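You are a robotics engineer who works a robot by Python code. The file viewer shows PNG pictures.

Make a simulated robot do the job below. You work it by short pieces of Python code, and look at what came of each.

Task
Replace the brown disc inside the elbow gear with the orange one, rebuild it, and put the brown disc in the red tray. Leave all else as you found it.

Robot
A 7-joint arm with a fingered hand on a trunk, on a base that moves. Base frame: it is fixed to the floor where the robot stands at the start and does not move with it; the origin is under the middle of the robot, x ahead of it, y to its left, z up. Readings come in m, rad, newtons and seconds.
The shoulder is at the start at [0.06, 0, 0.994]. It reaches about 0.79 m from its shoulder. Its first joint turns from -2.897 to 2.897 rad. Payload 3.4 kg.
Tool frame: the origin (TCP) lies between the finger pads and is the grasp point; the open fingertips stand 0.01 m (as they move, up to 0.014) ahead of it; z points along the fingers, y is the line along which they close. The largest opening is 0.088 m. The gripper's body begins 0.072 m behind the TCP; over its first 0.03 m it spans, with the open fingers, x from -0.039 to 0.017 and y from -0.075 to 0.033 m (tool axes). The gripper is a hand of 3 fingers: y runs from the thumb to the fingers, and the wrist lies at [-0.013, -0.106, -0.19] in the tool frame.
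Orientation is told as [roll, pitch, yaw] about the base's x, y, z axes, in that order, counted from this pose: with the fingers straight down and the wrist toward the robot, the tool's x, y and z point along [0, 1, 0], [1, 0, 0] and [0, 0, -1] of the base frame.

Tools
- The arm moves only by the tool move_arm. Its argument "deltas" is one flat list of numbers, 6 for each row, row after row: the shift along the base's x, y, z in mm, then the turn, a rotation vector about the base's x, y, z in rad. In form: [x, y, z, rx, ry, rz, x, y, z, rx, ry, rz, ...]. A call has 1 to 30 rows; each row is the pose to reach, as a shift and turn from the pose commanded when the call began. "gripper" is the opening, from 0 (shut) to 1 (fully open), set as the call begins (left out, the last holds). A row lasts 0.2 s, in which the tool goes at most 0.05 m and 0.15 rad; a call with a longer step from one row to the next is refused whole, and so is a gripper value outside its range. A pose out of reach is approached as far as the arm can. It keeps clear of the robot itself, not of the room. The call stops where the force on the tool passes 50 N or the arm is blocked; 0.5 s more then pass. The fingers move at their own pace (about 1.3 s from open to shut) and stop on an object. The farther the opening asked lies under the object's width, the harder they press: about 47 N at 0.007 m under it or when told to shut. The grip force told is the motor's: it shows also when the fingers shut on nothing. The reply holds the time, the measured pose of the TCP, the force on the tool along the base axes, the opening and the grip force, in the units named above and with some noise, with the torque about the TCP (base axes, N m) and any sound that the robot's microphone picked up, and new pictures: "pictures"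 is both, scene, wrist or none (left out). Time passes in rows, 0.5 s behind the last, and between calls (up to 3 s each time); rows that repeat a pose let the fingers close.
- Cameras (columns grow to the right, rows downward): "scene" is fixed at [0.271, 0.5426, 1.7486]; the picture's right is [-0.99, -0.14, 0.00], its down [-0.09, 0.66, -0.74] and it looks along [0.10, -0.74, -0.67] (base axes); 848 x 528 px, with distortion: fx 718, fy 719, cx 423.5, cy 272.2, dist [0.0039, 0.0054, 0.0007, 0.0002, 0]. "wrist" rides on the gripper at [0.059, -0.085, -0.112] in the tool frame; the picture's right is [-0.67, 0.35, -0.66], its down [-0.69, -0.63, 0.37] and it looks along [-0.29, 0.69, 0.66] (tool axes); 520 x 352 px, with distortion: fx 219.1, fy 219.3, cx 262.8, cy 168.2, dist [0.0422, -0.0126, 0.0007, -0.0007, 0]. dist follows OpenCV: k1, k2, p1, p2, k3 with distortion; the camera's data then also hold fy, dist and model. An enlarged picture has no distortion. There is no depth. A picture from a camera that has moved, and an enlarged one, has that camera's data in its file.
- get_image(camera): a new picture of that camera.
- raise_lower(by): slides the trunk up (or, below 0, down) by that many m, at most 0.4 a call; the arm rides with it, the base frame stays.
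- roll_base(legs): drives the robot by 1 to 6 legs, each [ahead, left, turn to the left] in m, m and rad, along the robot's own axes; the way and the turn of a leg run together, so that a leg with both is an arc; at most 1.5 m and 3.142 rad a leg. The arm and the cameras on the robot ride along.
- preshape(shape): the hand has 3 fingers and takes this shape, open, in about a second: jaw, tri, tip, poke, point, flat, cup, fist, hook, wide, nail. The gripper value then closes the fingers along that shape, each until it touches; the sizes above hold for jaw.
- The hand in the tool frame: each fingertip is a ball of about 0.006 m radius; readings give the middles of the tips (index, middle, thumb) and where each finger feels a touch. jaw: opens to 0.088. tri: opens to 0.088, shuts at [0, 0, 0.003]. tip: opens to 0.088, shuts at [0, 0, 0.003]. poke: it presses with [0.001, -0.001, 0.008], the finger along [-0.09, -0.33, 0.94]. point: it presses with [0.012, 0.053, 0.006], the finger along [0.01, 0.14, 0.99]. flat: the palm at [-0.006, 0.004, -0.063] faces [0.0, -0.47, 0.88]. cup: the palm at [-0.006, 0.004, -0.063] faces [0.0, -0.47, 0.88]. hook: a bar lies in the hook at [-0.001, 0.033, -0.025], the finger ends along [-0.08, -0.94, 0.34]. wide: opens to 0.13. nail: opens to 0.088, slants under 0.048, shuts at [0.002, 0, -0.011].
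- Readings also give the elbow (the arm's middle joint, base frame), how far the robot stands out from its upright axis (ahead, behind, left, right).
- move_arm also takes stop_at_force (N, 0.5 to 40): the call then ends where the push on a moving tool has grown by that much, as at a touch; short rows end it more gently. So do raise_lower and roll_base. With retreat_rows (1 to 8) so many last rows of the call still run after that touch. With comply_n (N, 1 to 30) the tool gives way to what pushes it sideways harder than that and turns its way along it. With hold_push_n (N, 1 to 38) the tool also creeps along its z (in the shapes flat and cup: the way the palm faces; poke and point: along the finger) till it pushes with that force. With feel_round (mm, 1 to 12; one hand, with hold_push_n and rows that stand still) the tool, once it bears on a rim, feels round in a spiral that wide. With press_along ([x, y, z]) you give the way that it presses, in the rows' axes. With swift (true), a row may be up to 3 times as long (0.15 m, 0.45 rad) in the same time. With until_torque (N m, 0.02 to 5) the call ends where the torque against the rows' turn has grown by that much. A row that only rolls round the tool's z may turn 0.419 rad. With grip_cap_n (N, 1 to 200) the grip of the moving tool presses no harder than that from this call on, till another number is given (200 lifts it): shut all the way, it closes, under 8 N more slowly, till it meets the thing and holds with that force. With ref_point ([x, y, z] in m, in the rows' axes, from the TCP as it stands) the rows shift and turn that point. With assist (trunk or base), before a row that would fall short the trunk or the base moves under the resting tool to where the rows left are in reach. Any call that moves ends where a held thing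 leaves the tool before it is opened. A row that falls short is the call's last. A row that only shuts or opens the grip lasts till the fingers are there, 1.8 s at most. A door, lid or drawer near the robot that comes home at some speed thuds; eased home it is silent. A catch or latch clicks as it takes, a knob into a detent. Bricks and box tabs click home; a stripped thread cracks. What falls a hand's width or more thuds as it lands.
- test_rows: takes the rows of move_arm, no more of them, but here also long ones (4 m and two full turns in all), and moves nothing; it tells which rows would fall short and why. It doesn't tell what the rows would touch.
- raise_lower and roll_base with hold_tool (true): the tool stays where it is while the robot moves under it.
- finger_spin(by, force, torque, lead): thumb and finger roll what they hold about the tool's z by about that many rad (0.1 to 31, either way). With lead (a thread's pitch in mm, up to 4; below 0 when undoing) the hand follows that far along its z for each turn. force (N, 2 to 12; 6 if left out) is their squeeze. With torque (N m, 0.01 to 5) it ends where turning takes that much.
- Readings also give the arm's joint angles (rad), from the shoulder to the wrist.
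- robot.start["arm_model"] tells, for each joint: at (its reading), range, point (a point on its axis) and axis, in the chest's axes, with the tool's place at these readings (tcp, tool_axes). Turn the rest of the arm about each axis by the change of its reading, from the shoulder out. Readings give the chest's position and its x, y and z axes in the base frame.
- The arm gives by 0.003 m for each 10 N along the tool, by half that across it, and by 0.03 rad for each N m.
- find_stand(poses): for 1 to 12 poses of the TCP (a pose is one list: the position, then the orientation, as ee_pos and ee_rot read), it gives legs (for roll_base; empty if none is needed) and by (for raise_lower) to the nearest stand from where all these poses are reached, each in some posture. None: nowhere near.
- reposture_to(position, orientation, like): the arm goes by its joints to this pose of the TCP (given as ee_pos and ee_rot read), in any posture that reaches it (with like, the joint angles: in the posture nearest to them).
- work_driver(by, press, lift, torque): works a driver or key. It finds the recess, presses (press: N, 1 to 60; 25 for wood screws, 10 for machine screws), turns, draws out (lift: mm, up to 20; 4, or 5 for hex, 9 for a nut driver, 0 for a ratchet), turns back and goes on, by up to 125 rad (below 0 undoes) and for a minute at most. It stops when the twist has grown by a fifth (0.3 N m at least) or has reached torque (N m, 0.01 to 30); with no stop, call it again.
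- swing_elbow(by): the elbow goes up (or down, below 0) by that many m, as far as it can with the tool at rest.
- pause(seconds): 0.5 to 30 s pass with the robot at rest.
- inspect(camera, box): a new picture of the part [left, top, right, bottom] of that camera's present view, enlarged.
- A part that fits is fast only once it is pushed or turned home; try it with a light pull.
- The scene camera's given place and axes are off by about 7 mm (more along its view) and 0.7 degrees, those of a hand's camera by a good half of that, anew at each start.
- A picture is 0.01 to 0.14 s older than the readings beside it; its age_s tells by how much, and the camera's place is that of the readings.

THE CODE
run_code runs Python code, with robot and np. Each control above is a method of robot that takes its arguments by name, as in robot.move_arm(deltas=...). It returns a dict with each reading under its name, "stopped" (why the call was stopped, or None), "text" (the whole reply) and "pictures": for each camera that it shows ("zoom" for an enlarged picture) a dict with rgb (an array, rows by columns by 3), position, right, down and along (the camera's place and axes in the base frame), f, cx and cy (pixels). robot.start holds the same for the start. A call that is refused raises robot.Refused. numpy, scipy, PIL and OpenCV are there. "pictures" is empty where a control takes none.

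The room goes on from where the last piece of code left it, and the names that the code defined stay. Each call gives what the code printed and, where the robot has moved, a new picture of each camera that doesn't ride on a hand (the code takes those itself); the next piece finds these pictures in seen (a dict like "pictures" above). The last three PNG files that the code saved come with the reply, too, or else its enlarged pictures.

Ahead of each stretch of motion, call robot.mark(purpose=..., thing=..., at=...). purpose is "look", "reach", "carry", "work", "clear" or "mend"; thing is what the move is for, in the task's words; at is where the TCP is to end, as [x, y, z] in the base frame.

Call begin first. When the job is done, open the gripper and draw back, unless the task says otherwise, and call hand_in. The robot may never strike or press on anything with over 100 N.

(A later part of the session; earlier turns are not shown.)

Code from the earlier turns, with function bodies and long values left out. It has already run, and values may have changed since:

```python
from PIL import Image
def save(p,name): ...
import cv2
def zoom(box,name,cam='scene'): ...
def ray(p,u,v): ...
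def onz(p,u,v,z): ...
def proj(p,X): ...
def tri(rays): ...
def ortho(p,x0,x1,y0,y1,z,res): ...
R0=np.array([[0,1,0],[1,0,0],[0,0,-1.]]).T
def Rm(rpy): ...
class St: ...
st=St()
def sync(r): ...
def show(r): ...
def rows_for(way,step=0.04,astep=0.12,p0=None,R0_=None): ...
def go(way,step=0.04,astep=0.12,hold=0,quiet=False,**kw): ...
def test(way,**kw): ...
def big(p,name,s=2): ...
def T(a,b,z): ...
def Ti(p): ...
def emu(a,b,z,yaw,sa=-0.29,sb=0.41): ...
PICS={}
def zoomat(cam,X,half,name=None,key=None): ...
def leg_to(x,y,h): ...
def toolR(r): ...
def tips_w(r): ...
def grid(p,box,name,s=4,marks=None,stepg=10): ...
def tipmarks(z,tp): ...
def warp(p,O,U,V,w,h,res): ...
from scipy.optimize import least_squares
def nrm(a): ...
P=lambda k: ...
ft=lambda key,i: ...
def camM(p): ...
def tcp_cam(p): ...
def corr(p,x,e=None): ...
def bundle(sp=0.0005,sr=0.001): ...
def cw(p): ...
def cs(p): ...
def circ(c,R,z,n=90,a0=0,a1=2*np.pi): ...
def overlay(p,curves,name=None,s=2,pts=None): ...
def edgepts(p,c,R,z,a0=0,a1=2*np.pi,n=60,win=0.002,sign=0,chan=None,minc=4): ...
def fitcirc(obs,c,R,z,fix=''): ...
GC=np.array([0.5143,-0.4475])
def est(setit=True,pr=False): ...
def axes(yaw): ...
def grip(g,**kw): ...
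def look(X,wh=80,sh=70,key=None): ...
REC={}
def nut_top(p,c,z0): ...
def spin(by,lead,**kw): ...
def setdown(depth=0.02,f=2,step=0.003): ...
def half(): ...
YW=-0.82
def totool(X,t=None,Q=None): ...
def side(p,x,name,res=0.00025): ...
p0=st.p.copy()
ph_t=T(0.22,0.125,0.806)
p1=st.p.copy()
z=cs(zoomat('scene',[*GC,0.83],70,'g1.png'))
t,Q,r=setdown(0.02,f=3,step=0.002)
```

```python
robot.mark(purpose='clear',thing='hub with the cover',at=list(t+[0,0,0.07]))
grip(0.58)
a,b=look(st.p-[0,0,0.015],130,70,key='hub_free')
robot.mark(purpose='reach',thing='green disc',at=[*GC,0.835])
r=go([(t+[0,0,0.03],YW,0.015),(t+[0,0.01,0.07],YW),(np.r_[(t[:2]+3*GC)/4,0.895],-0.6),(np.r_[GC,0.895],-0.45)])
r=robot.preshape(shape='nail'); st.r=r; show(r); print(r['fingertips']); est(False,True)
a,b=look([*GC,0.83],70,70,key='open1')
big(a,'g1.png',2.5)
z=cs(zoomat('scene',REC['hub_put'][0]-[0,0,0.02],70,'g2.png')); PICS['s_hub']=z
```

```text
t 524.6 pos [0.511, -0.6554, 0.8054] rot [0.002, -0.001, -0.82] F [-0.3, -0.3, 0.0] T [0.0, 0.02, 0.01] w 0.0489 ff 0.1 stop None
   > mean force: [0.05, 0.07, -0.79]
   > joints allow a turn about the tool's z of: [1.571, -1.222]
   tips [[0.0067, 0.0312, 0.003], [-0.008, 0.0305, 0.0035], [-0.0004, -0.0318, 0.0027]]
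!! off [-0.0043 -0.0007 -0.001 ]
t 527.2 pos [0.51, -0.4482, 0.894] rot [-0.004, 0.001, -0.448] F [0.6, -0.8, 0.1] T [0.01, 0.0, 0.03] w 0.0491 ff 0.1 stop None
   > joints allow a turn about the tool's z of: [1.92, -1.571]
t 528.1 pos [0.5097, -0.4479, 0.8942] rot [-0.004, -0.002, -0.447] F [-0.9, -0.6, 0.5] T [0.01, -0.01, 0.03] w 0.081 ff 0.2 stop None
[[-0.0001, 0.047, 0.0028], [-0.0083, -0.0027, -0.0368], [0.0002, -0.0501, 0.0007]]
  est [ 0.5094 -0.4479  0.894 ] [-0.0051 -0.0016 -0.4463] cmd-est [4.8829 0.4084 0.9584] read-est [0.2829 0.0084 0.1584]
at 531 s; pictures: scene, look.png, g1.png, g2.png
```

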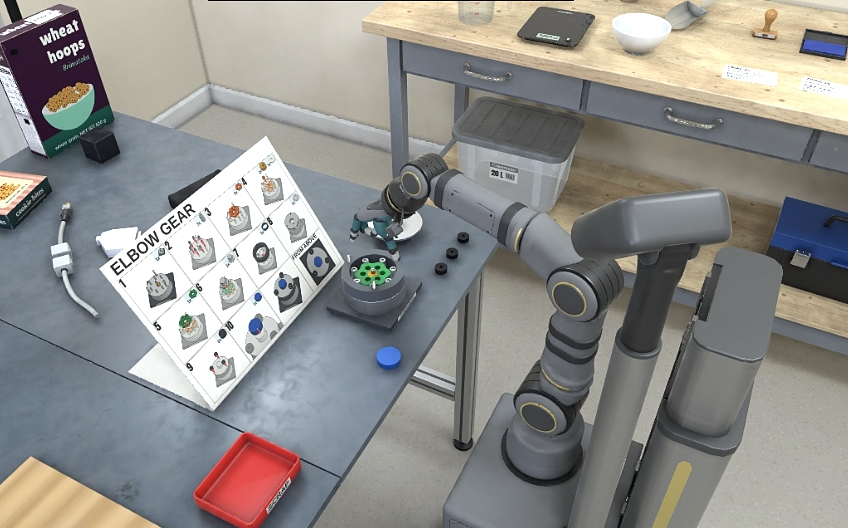

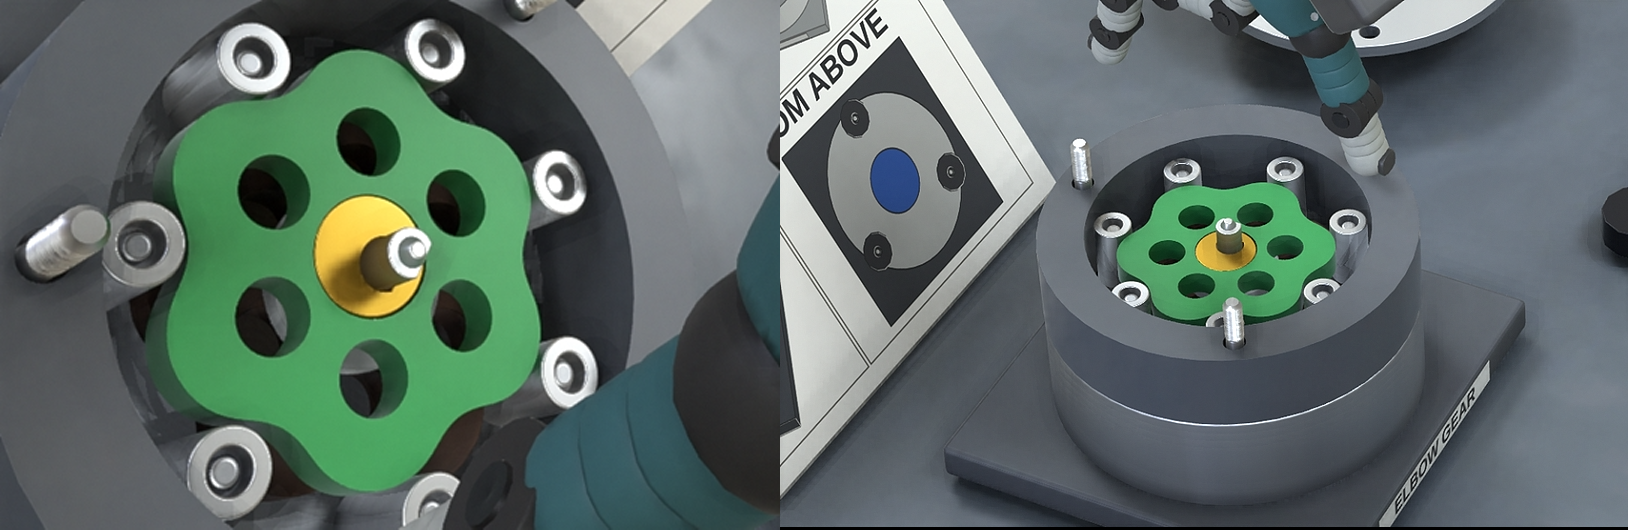

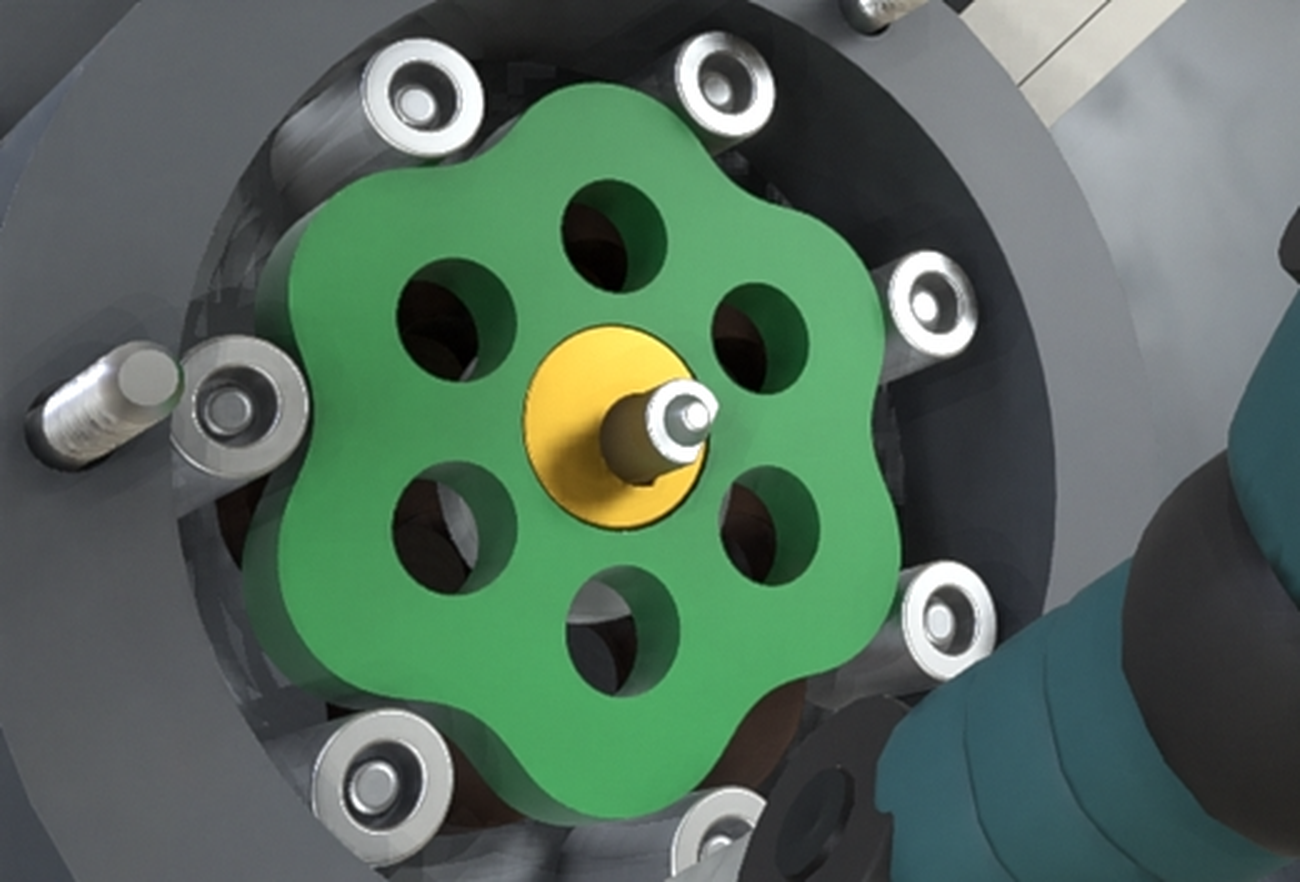

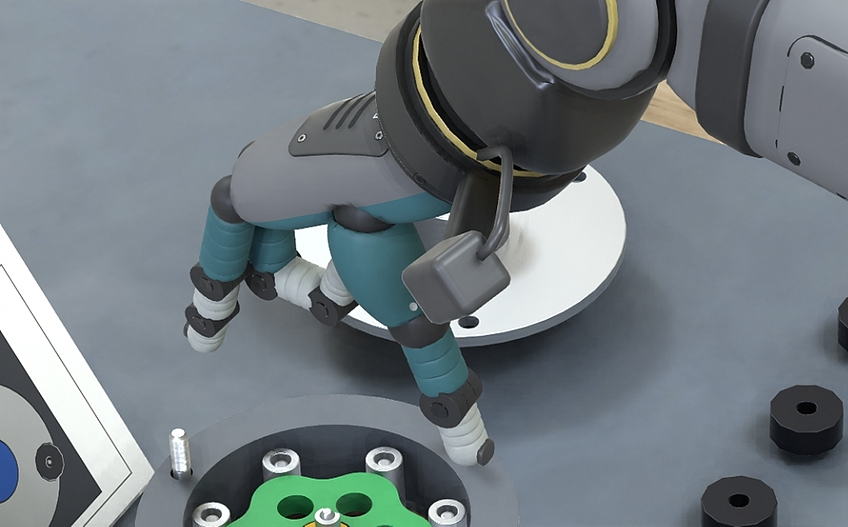

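```python
a,b,_=PICS['open1']; so=PICS['s_open']
hw=[(614,236),(761,338),(770,525),(623,631),(455,528),(457,320)]
hs=[(416,215),(476,213),(505,246),(476,283),(416,284),(386,252)]
for sh in range(6):
    errs=[tri([ray(a,hw[i][0]/2.5-0.3,hw[i][1]/2.5-0.3),ray(so,*hs[(i+sh)%6])]) for i in range(6)]
    if np.mean([e_[1][0] for e_ in errs])<0.001:
        for e_ in errs: print(sh,e_)
for n,ua,va,ub,vb in [('shaft tip',696,411,449,221),('roller L',241,405,443,323),('roller',423,97,351,291),('roller',725,84,332,224),('roller',932,303,401,169),('roller',948,620,504,168),('roller',383,786,542,289),('studL',152,375,453,302.5)]:
    print(n,tri([ray(a,ua/2.5-0.3,va/2.5-0.3),ray(so,ub,vb)]))
def top(p,c,z,h=0.05,res=0.000125):
    im,_=warp(p,np.r_[c[0]-h,c[1]+h,z],np.array([0,-1.,0]),np.array([1.,0,0]),2*h,2*h,res); return im.copy()
def topmark(im,c,curves,h=0.05,res=0.000125,col=(255,0,0)):
    for cv_ in curves:
        for x,y in np.array(cv_)[:,:2]: cv2.circle(im,(int(round((c[1]+h-y)/res)),int(round((c[0]+h-x)/res))),1,col,-1)
    return im
Image.fromarray(np.hstack([top(a,GC,0.828),top(so,GC,0.828)])).save('g1.png')
```

```text
5 (array([ 0.5337, -0.4439,  0.8288]), [0.0003748754525600996, 0.00037487545256025196])
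5 (array([ 0.5275, -0.4615,  0.8295]), [0.00044709701628909825, 0.0004470970162890874])
5 (array([ 0.5089, -0.4647,  0.8298]), [0.0002892201093058947, 0.00028922010930579453])
5 (array([ 0.4967, -0.4504,  0.83  ]), [0.0005127291059282581, 0.0005127291059282036])
5 (array([ 0.5028, -0.4331,  0.8293]), [0.0004308101652517968, 0.0004308101652517435])
5 (array([ 0.521 , -0.4293,  0.8301]), [0.0004987214537923623, 0.0004987214537923075])
shaft tip (array([ 0.5145, -0.4496,  0.8394]), [6.626881640000127e-05, 6.626881640015276e-05])
roller L (array([ 0.5089, -0.412 ,  0.8311]), [0.0006101046321534107, 0.0006101046321534066])
roller (array([ 0.5397, -0.4208,  0.8326]), [0.0003746660079720619, 0.00037466600797174285])
roller (array([ 0.5529, -0.4528,  0.8305]), [0.00025920510509657856, 0.0002592051050966092])
roller (array([ 0.5365, -0.482 ,  0.8299]), [0.0003930633548446432, 0.00039306335484497873])
roller (array([ 0.5037, -0.4872,  0.8298]), [0.0005800237644811383, 0.0005800237644809148])
roller (array([ 0.481 , -0.4297,  0.8327]), [0.0006553575529244384, 0.0006553575529241347])
studL (array([ 0.5025, -0.3986,  0.853 ]), [4.603114400468556e-05, 4.603114400455197e-05])
at 531 s; pictures: g1.png
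```

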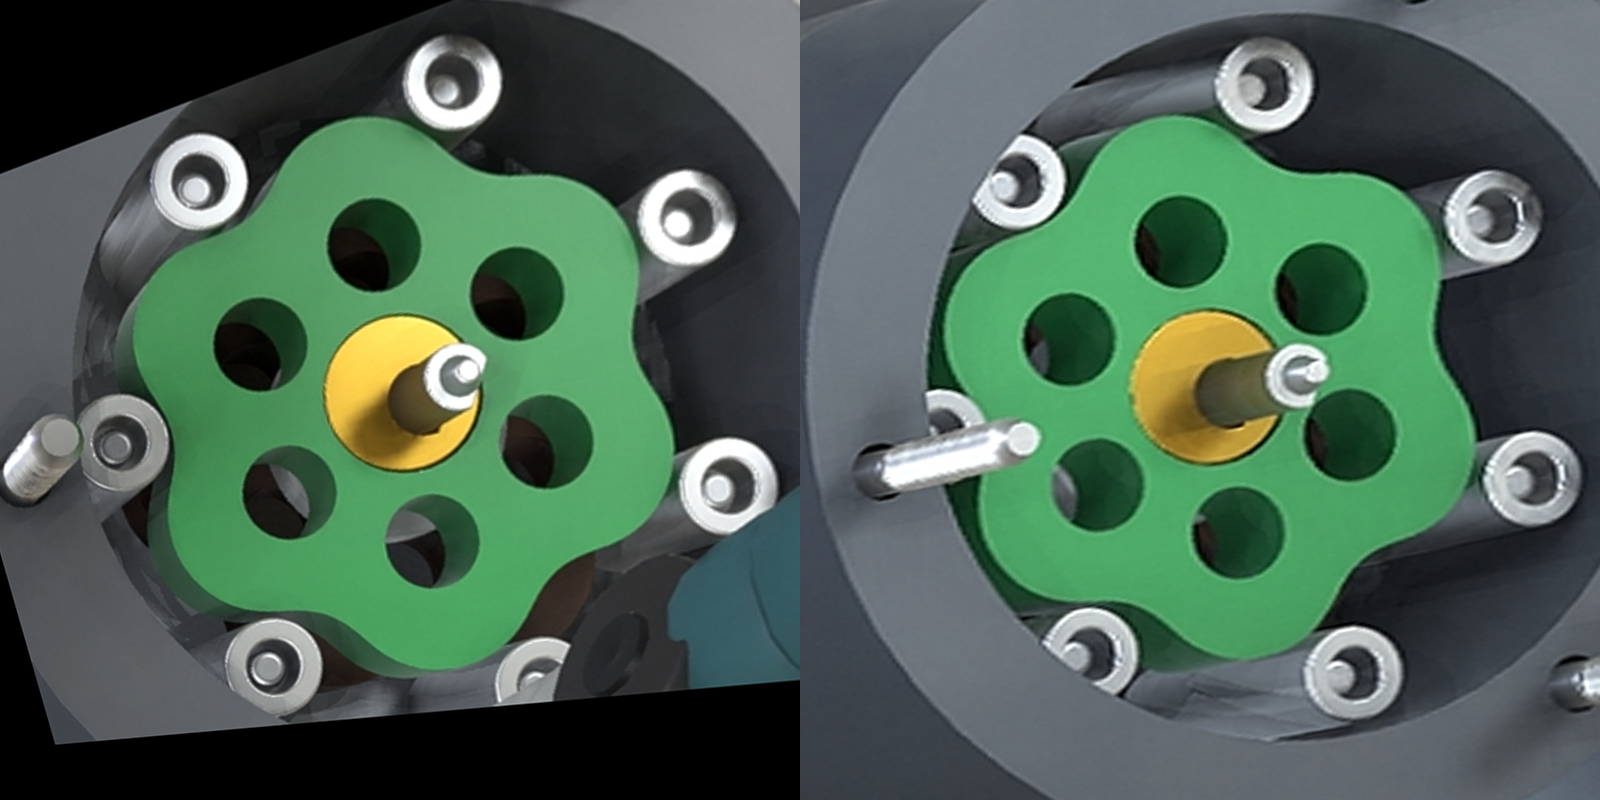

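```python
GRN=[-0.5,1.0,-0.5]
def fit_disc(ps,c,z,ph,chan,Rh=0.00575,Rp=0.0187,win=0.0012,sel=None,freez=False,minc=3,sign=1,dbg=False):
    # holes' top edges on the side that faces away from the camera show dark inside; fit centre and phase
    x=np.r_[c[:2],z,ph,Rh,Rp]
    for it in range(3):
        O=[];D=[];I=[]
        for p in ps:
            for i in (range(6) if sel is None else sel):
                hc=x[:2]+x[5]*np.array([np.cos(x[3]+i*np.pi/3),np.sin(x[3]+i*np.pi/3)])
                for uv in edgepts(p,hc,x[4],x[2],n=36,win=win if it==0 else 0.0007,sign=sign,chan=chan,minc=minc):
                    o,d=ray(p,*uv); O.append(o);D.append(d);I.append(i)
        O,D,I=map(np.array,(O,D,I))
        def f(y):
            Pp=O+D*((y[2]-O[:,2])/D[:,2])[:,None]; hc=y[:2]+y[5]*np.stack([np.cos(y[3]+I*np.pi/3),np.sin(y[3]+I*np.pi/3)],1)
            return np.r_[(np.linalg.norm(Pp[:,:2]-hc,axis=1)-y[4])*1000,0 if freez else (y[2]-z)*1e6]
        sol=least_squares(f,x,loss='cauchy',f_scale=0.15,x_scale=[1e-3,1e-3,1e-3,0.05,1e-3,1e-3]); x=sol.x
    return x,float(np.median(np.abs(sol.fun))),len(O)
c0=GC+0.003*np.array([np.cos(1.8),np.sin(1.8)])
print(fit_disc([so],c0,0.831,0.196,[0,1,0])); print(fit_disc([a],c0,0.831,0.196,[0,1,0]))
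YG=0.196
half()
r=go([(np.r_[c0,0.858],YG,0.01)],gripper=0.31); print(r['fingertips']); est(False,True)
a,b=look([*GC,0.84],80,70,key='open2')
print(fit_disc([a],c0,0.831,0.196,[0,1,0]))
zs=cs(zoomat('scene',st.p,70)); Wn=cw(zoomat('wrist',st.p,130))
Image.fromarray(np.hstack([side(Wn,0.0,None),side(zs,0.0,None)])).save('g1.png')
```

```text
(array([ 0.5151, -0.4454,  0.831 ,  0.1954,  0.0057,  0.0185]), 0.03148134381290597, 216)
(array([ 0.5142, -0.4464,  0.831 ,  0.1947,  0.0058,  0.0186]), 0.004657135752274798, 215)
  est [ 0.5094 -0.448   0.894 ] [-0.0051 -0.0015 -0.4464] cmd-est [4.8965 0.4946 0.9758] read-est [0.2965 0.0946 0.1758]
t 534.8 pos [0.514, -0.4458, 0.8587] rot [0.004, 0.0, 0.198] F [-0.8, 0.0, 0.2] T [0.03, 0.0, 0.01] w 0.0261 ff 0.1 stop None
   > joints allow a turn about the tool's z of: [2.793, -1.222]
[[0.002, 0.0169, -0.0105], [-0.0064, -0.0026, -0.0395], [0.001, -0.0197, -0.0119]]
  est [ 0.5139 -0.4453  0.8592] [0.0031 0.0005 0.1977] cmd-est [-0.292   0.7524 -1.1778] read-est [ 0.0896 -0.4691 -0.4778]
(array([ 0.515 , -0.4469,  0.831 ,  0.192 ,  0.0057,  0.0187]), 0.027046949842852996, 60)
at 535 s; pictures: scene, look.png, g1.png
```

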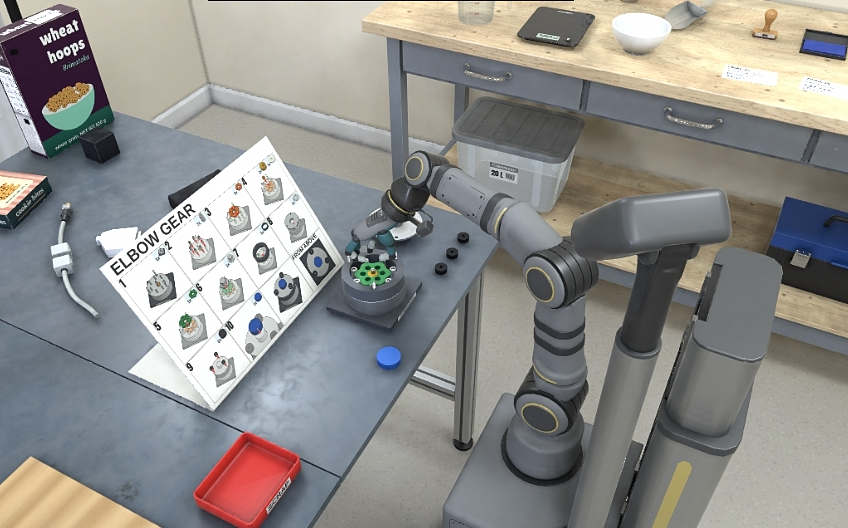

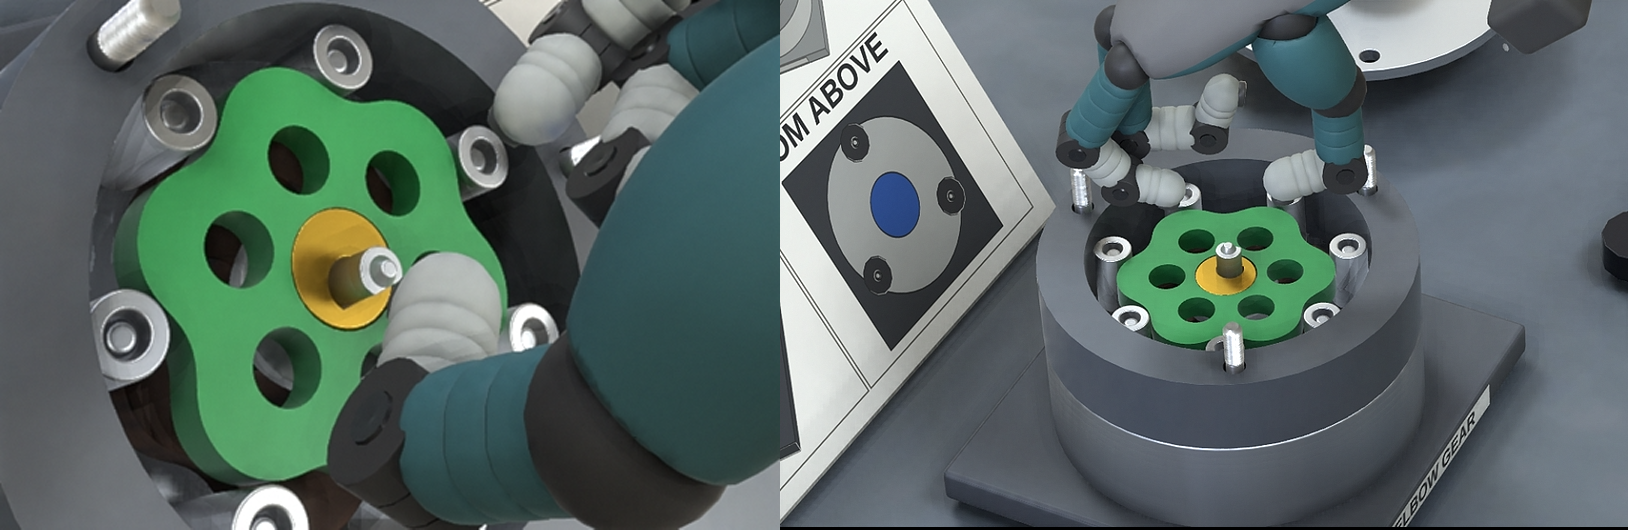

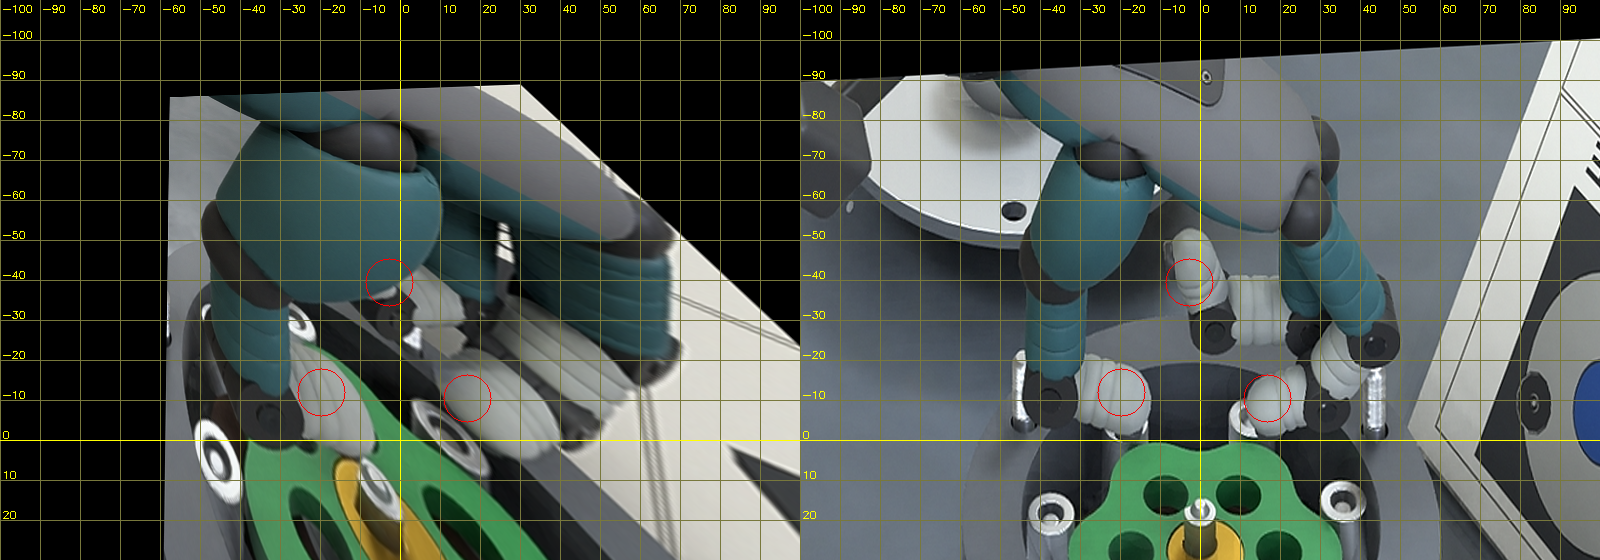

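```python
a1=PICS['open1'][0]; a2=PICS['open2'][0]
def multi_fit(views,feats,x0,free,prior=0.001,iters=3,win0=0.0015):
    """feats(x)-> list of (centre xy,R,z,kwargs); views: list of (pic, free offset?)"""
    x=dict(x0); offs=[np.zeros(3) for v in views]
    for it in range(iters):
        data=[]
        F=feats(x)
        for vi,(p,fo) in enumerate(views):
            q=dict(p); q['position']=p['position']+offs[vi]
            for fi,(c,R,z,kw) in enumerate(F):
                for uv in edgepts(q,c,R,z,win=win0 if it==0 else 0.0007,**kw):
                    o,d=ray(p,*uv); data.append((vi,fi,*o,*d))
        data=np.array(data); V=data[:,0].astype(int); I=data[:,1].astype(int); O=data[:,2:5]; D=data[:,5:8]
        def un(y):
            xx=dict(x); xx.update(zip(free,y[:len(free)])); return xx,y[len(free):].reshape(-1,3)
        def f(y):
            xx,of=un(y); F=feats(xx); C=np.array([[*c[:2],R,z] for c,R,z,_ in F])[I]; Oo=O+of[V]
            Pp=Oo+D*((C[:,3]-Oo[:,2])/D[:,2])[:,None]
            return np.r_[(np.linalg.norm(Pp[:,:2]-C[:,:2],axis=1)-C[:,2])*1000,np.concatenate([of[i]/prior*0.3 if views[i][1] else of[i]*1e6 for i in range(len(views))])]
        sol=least_squares(f,np.r_[[x[k] for k in free],np.ravel(offs)],loss='cauchy',f_scale=0.15,x_scale=1e-3)
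        x,offs=un(sol.x)
    return x,np.array(offs),float(np.median(np.abs(sol.fun))),np.bincount(V)
def u2(t): return np.array([np.cos(t),np.sin(t)])
def feats(x):
    g=np.array([x['gx'],x['gy']]); F=[]
    for i in range(7): F.append((g+x['Rr']*u2(x['pr']+i*2*np.pi/7),x['rr'],x['zr'],dict(n=30,sign=-1,minc=8)))
    d=g+np.array([x['ex'],x['ey']])
    for i in range(6): F.append((d+x['Rp']*u2(x['pd']+i*np.pi/3),x['Rh'],x['zd'],dict(n=30,sign=1,chan=[0,1,0],minc=3)))
    return F
x0=dict(gx=GC[0],gy=GC[1],Rr=0.038,pr=1.72,rr=0.006,zr=0.8327,ex=0.0008,ey=0.002,Rp=0.0186,pd=0.195,Rh=0.00575,zd=0.831)
x,offs,res,n=multi_fit([(so,False),(a1,True),(a2,True)],feats,x0,['gx','gy','Rr','pr','rr','ex','ey','Rp','pd','Rh','zd'])
print({k:round(float(v),5) for k,v in x.items()},offs*1000,res,n)
GEO=x
ims=[]
for p,of in zip((so,a1,a2),offs):
    q=dict(p); q['position']=p['position']+of
    im=overlay(q,[circ(c,R,z,24) for c,R,z,_ in feats(x)]+[circ([x['gx'],x['gy']],0.004,x['zd'],24),circ([x['gx'],x['gy']],0.004,0.838,24)],None,2 if p is so else 1.5)
    ims.append(im[220:748,560:1260] if p is so else im[:528,:700])
Image.fromarray(np.hstack(ims)).save('g1.png')
```

```text
{'gx': 0.51441, 'gy': -0.4476, 'Rr': 0.03797, 'pr': 1.7224, 'rr': 0.00586, 'zr': 0.8327, 'ex': 0.00068, 'ey': 0.00243, 'Rp': 0.01847, 'pd': 0.19447, 'Rh': 0.00573, 'zd': 0.83122} [[-0.     -0.      0.    ]
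 [ 1.125   0.8174 -0.5262]
 [ 1.2235  1.3339 -1.4873]] 0.03583260473116658 [354 360 286]
at 535 s; pictures: none, as the robot has not moved
```

```python
GC=np.array([GEO['gx'],GEO['gy']]); DC=GC+np.array([GEO['ex'],GEO['ey']]); ZD=GEO['zd']; YG=GEO['pd']
r=robot.preshape(shape='tip'); st.r=r; print(r['fingertips'])
tx,ty=axes(YG)
r=go([(np.r_[DC,0.845],YG,0.004)],gripper=0.30,hold=2); print(r['fingertips']); est(False,True)
def localize(p,feats,x,**kw):
    _,of,res,n=multi_fit([(p,True)],feats,x,[],prior=0.003,**kw); return of[0],res,n
def tipcheck(of,name='g1.png',tgt=None,wh=70):
    t,Q=est(False); tt=t+of; tp=tt+np.array(st.r['fingertips'])@(Q.as_matrix()@R0).T
    zs=cs(zoomat('scene',tt-[0,0,0.005],70)); zw=cw(zoomat('wrist',t-[0,0,0.005],wh)); zw['position']=zw['position']+of
    def mk(z): return [(*proj(z,q)[0],0.006*z['f']/np.dot(q-z['position'],z['along'])) for q in tp[[0,2]]]
    u,v=proj(zs,tt-[0,0,0.005])[0].astype(int)
    A=grid(zs,(u-140,v-95,u+140,v+95),None,3,mk(zs),20); B=grid(zw,(0,0,520,352),None,1.62,mk(zw),40)
    h=min(A.shape[0],B.shape[0]); Image.fromarray(np.hstack([A[:h],B[:h]])).save(name); return tp
a,b=look([*GC,0.835],80,70,key='open3')
of,res,n=localize(a,feats,GEO); print(of*1000,res,n)
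tp=tipcheck(of); print(tp,'holes',DC+0.0185*u2(YG),DC-0.0185*u2(YG))
```

```text
[[0.0001, 0.0458, 0.0031], [-0.0064, -0.0026, -0.0395], [0.0017, -0.0489, 0.0017]]
t 537.4 pos [0.5168, -0.4449, 0.8456] rot [0.003, 0.0, 0.195] F [0.2, -0.7, -0.2] T [0.0, 0.01, -0.01] w 0.0248 ff 0.0 stop None
   > mean force: [-0.17, -0.01, 0.08]
   > joints allow a turn about the tool's z of: [2.793, -1.222]
[[-0.0007, 0.0163, 0.0026], [-0.0064, -0.0026, -0.0395], [-0.0002, -0.0189, 0.0022]]
  est [ 0.516  -0.4466  0.8448] [0.0015 0.0004 0.1961] cmd-est [-0.9041  1.4719  0.226 ] read-est [0.813  1.7485 0.826 ]
[ 0.9242  1.8147 -0.3858] 0.03621743654293055 [239]
[[ 0.533  -0.4423  0.8418]
 [ 0.5156 -0.4517  0.8839]
 [ 0.4984 -0.4487  0.8422]] holes [ 0.5332 -0.4416] [ 0.4969 -0.4488]
at 537 s; pictures: scene, look.png, g1.png
```

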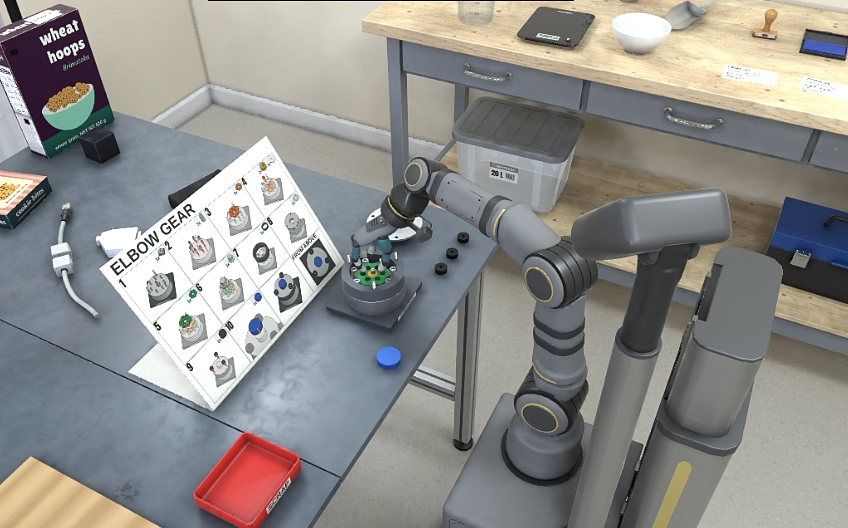

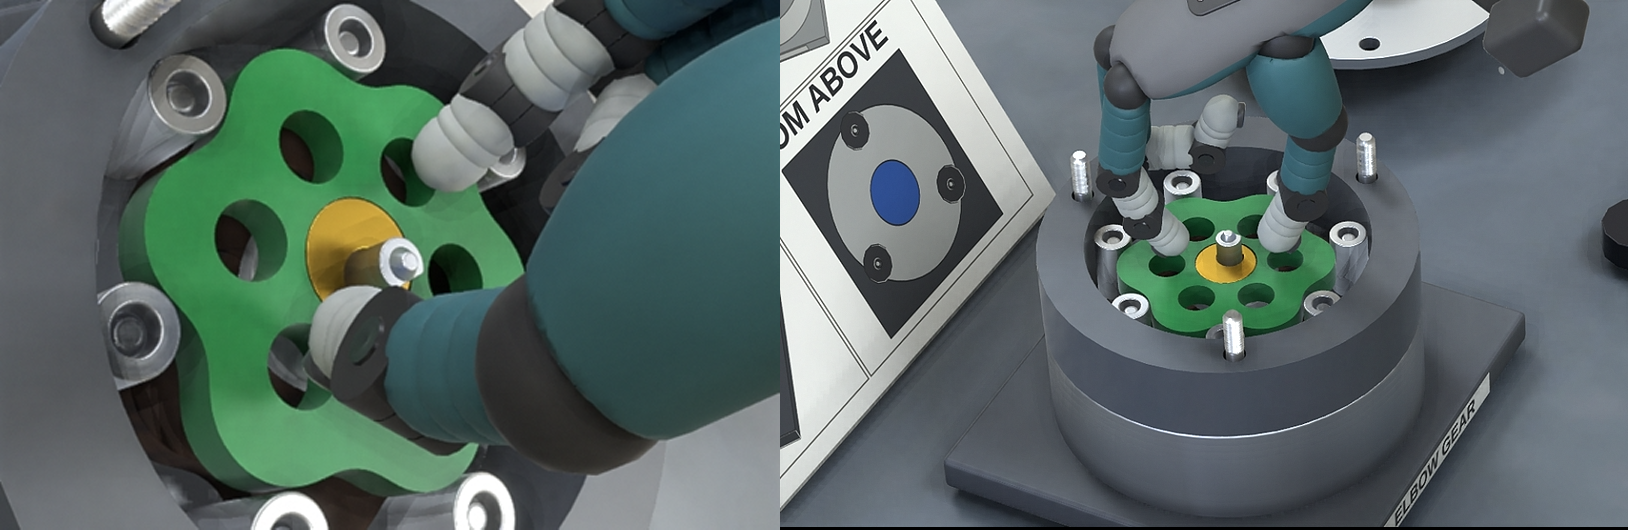

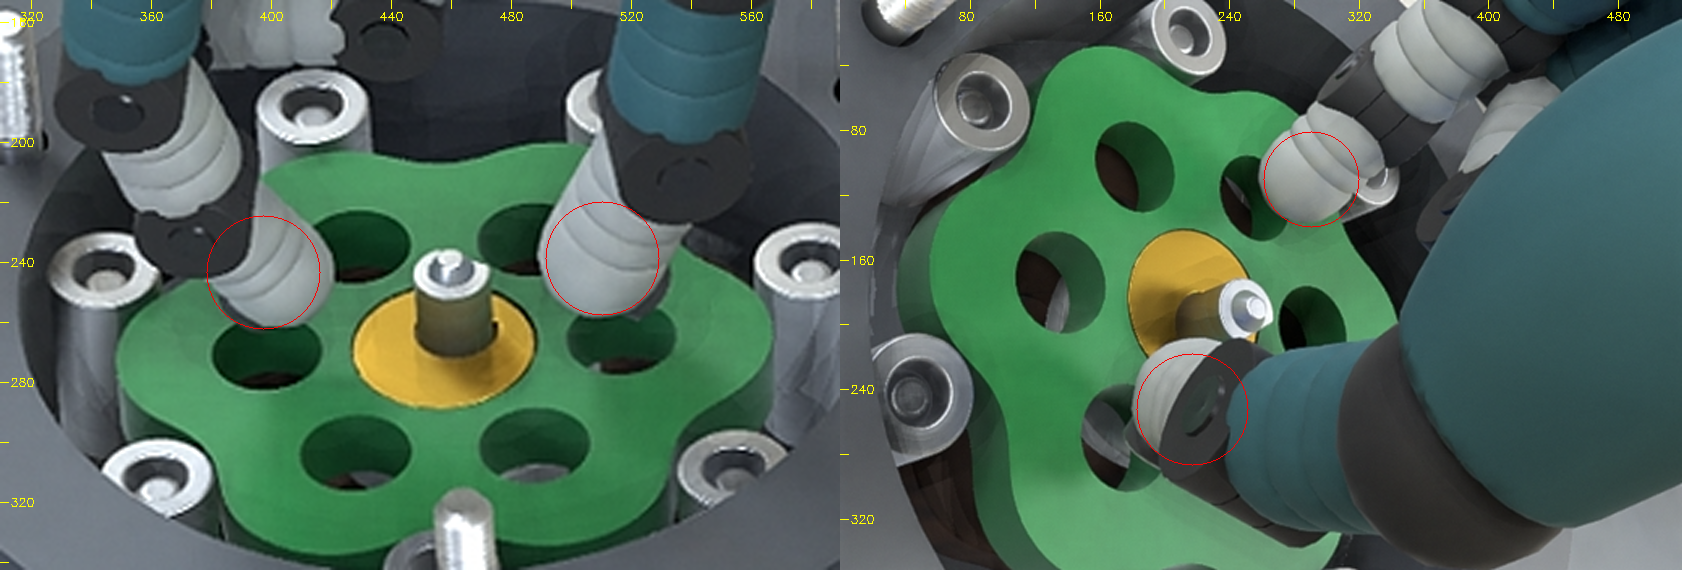

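```python
p0=st.p.copy()
r=go([(p0+[-0.0006,0.0003,-0.004],None,0.002),(p0+[-0.0006,0.0003,-0.012],None,0.001)],stop_at_force=4); print(r['fingertips']); t,Q=est(True,True)
a,b=look([*GC,0.835],80,70,key='open4')
of,res,n=localize(a,feats,GEO); print(of*1000,res,n)
tp=tipcheck(of); print(tp)
```

```text
t 540.2 pos [0.5154, -0.4442, 0.836] rot [0.003, 0.0, 0.195] F [1.5, -1.3, 1.8] T [-0.05, 0.0, -0.03] w 0.0269 ff 0.2 stop stopped in row 11: the force on the tool changed by as much as was asked; the commanded pose now lies on the row's line, as far along as the tool got
   > touch: [[0.0012, 0.0234, 0.006], -, [0.0018, -0.0226, 0.0055]]
   > joints allow a turn about the tool's z of: [2.793, -1.222]
   > stopped in row 11: the force on the tool changed by as much as was asked; the commanded pose now lies on the row's line, as far along as the tool got
[[0.0008, 0.0186, 0.0034], [-0.0069, -0.0033, -0.0396], [-0.0006, -0.018, 0.0021]]
  est [ 0.5148 -0.4448  0.8366] [ 0.0026 -0.0006  0.1963] cmd-est [ 0.6212  0.5979 -0.5966] read-est [ 0.6212  0.5979 -0.5966]
[ 1.965   0.3132 -1.2979] 0.06817445388895621 [161]
[[ 0.535  -0.4404  0.8323]
 [ 0.5151 -0.4523  0.8753]
 [ 0.4994 -0.4489  0.8336]]
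at 541 s; pictures: scene, look.png, g1.png
```

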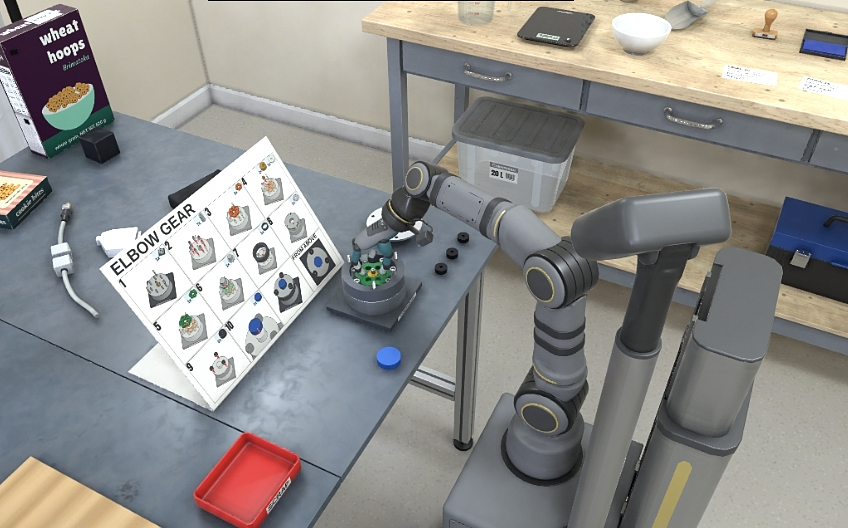

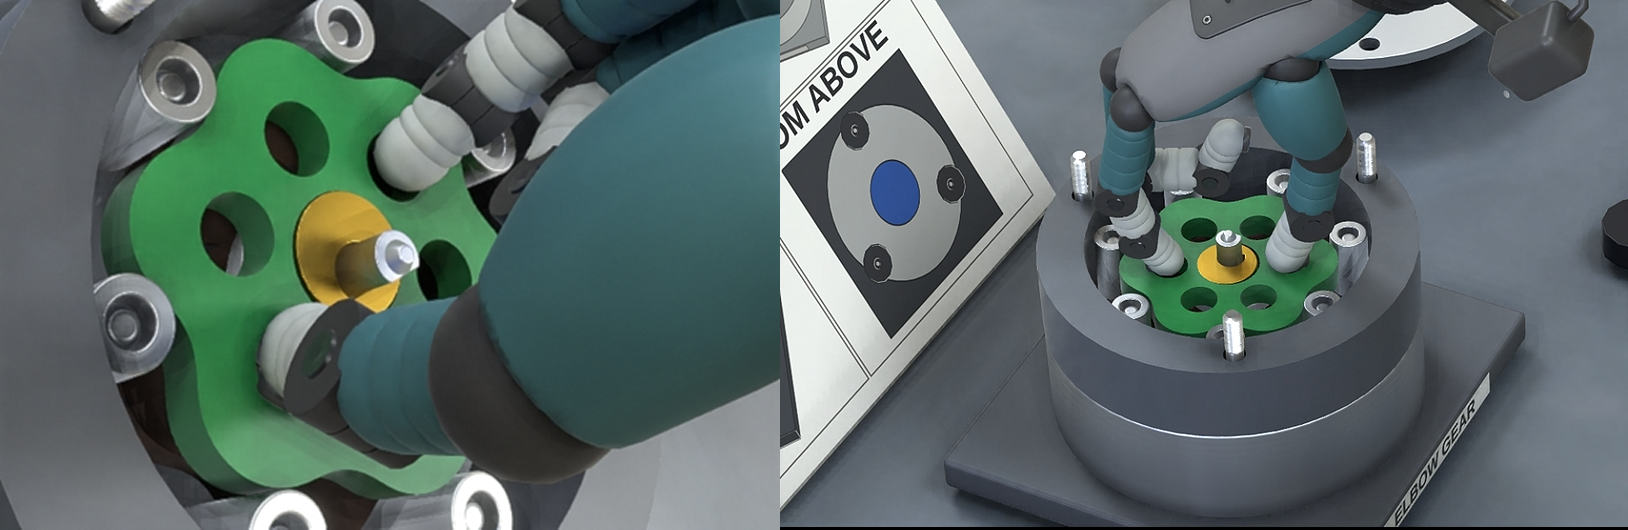

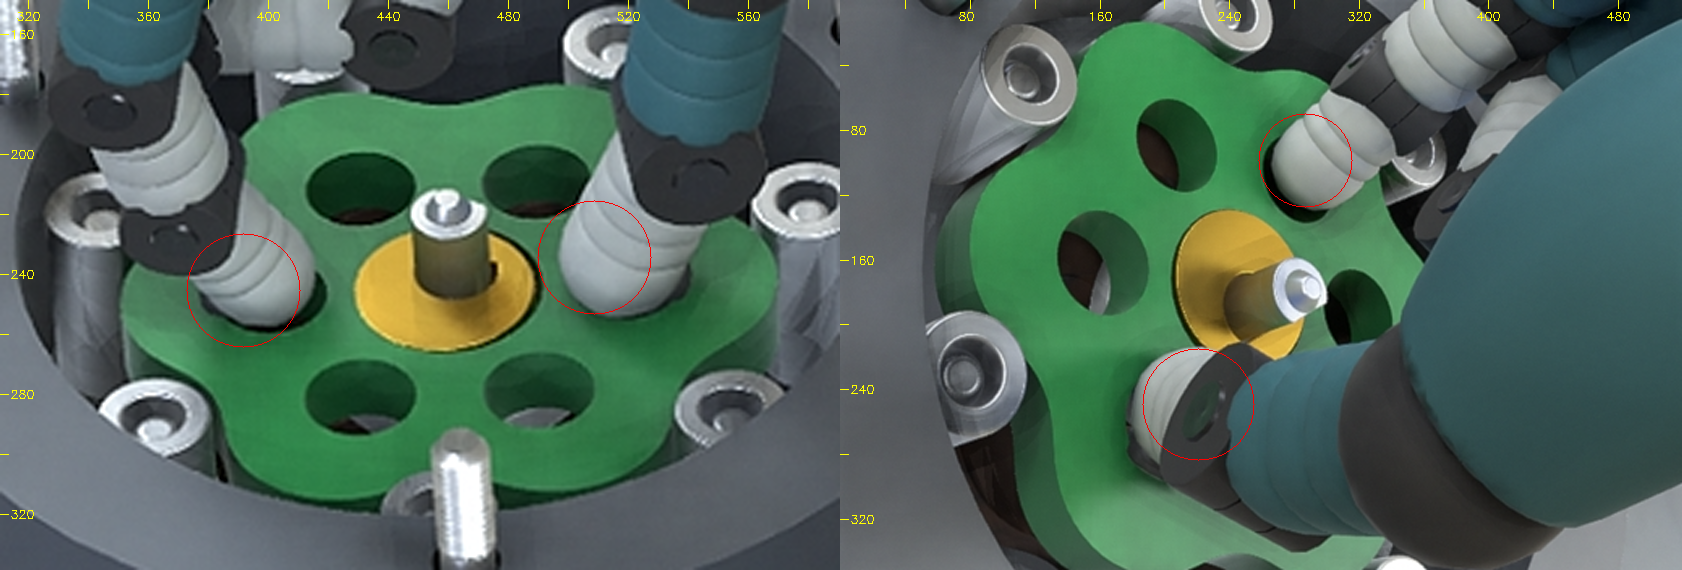

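```python
r=robot.move_arm(deltas=[0.]*6*5,gripper=0.0,grip_cap_n=5,hold_push_n=3); sync(r); show(r); print(r['fingertips']); t,Q=est(True,True)
a,b=look([*GC,0.835],80,70,key='green_grip'); tp=tipcheck(np.zeros(3))
```

```text
t 542.1 pos [0.5156, -0.4458, 0.8372] rot [0.002, -0.001, 0.193] F [1.1, 0.5, 4.9] T [-0.01, 0.0, 0.0] w 0.0179 ff 4.9 stop None
   > mean force: [0.33, -0.15, 3.32]
   > touch: [[-0.0015, 0.0118, 0.0085], -, [-0.0015, -0.0145, 0.0079]]
   > joints allow a turn about the tool's z of: [2.793, -1.396]
[[0.0007, 0.0127, 0.0031], [-0.0064, -0.0033, -0.0447], [-0.0001, -0.0141, 0.002]]
  est [ 0.5141 -0.4443  0.8392] [ 0.002  -0.0021  0.1929] cmd-est [ 1.4786 -1.548  -1.9628] read-est [ 1.4786 -1.548  -1.9628]
at 542 s; pictures: scene, look.png, g1.png
```

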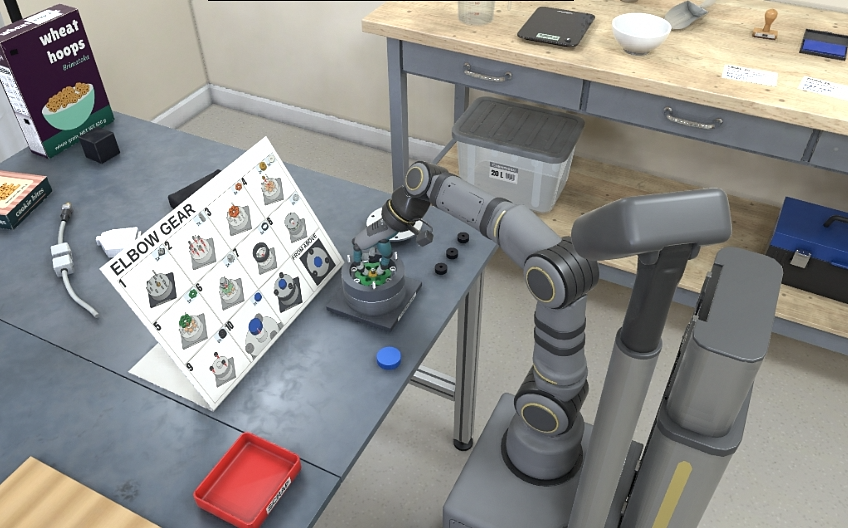

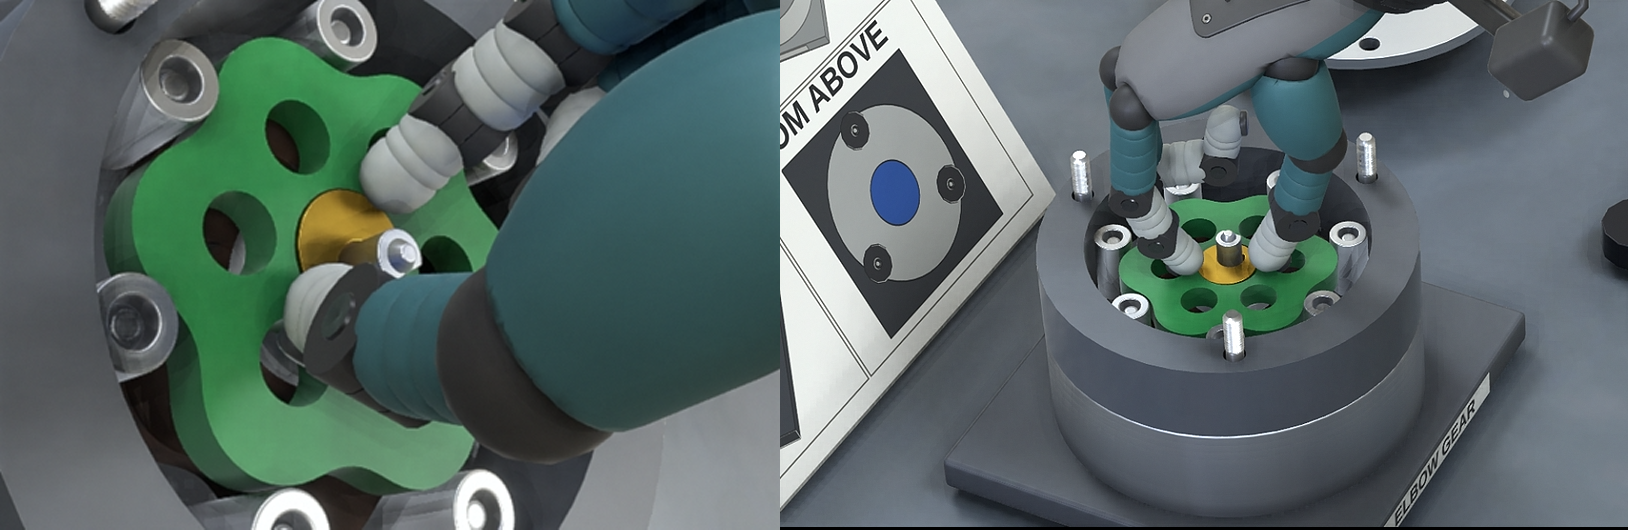

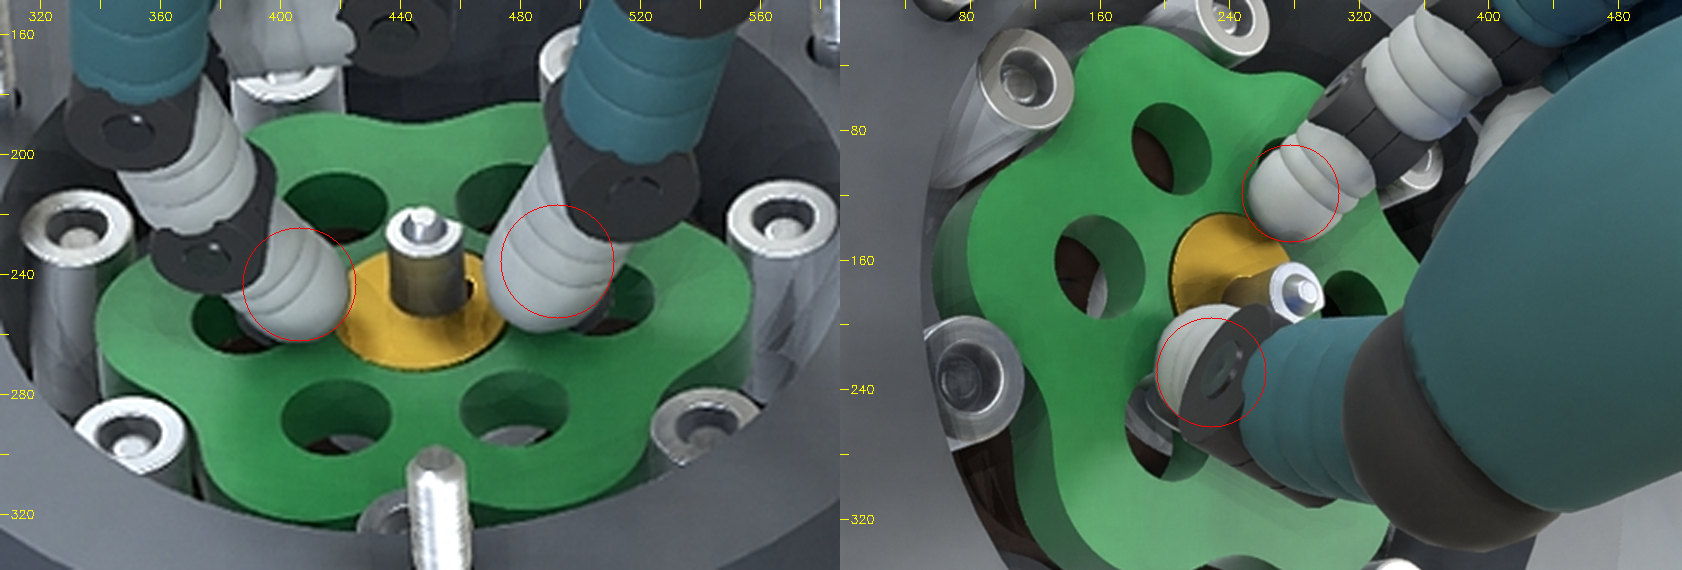

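```python
robot.mark(purpose='mend',thing='green disc',at=[*DC,0.832])
r=grip(0.29); 
p0=st.p.copy()
r=go([(p0-[0,0,0.008],None,0.001)],stop_at_force=10); print(r['fingertips']); t,Q=est(True,True)
a,b=look([*GC,0.835],80,70,key='green_deep'); tp=tipcheck(np.zeros(3)); print(tp)
```

```text
t 543.9 pos [0.5159, -0.446, 0.8372] rot [0.003, 0.0, 0.195] F [-0.4, 0.2, 1.0] T [-0.01, -0.01, -0.02] w 0.0284 ff 0.5 stop None
   > mean force: [0.17, -0.2, 1.1]
   > touch: [-, -, [0.003, -0.0242, 0.0065]]
   > joints allow a turn about the tool's z of: [2.793, -1.222]
   tips [[0.0001, 0.0187, 0.0029], [-0.0072, -0.0023, -0.0397], [0.0, -0.0206, 0.0024]]
t 544.9 pos [0.5155, -0.446, 0.8369] rot [0.003, 0.0, 0.193] F [0.0, -0.1, 0.5] T [-0.01, -0.02, 0.01] w 0.0234 ff 0.0 stop stopped in row 2: the held thing left the tool; the commanded pose is now the measured one
   > touch: [[0.0018, 0.0237, 0.0074], -, [0.0022, -0.0227, 0.0071]]
   > joints allow a turn about the tool's z of: [2.793, -1.222]
   > stopped in row 2: the held thing left the tool; the commanded pose is now the measured one
[[-0.0001, 0.0187, 0.0036], [-0.0072, -0.0023, -0.0397], [0.0002, -0.0191, 0.0036]]
  est [ 0.5141 -0.4444  0.839 ] [ 0.0027 -0.0003  0.1931] cmd-est [ 1.3784 -1.6183 -2.0678] read-est [ 1.3784 -1.6183 -2.0678]
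[[ 0.5325 -0.4409  0.8354]
 [ 0.5133 -0.452   0.8786]
 [ 0.4953 -0.4478  0.8354]]
at 545 s; pictures: scene, look.png, g1.png
```

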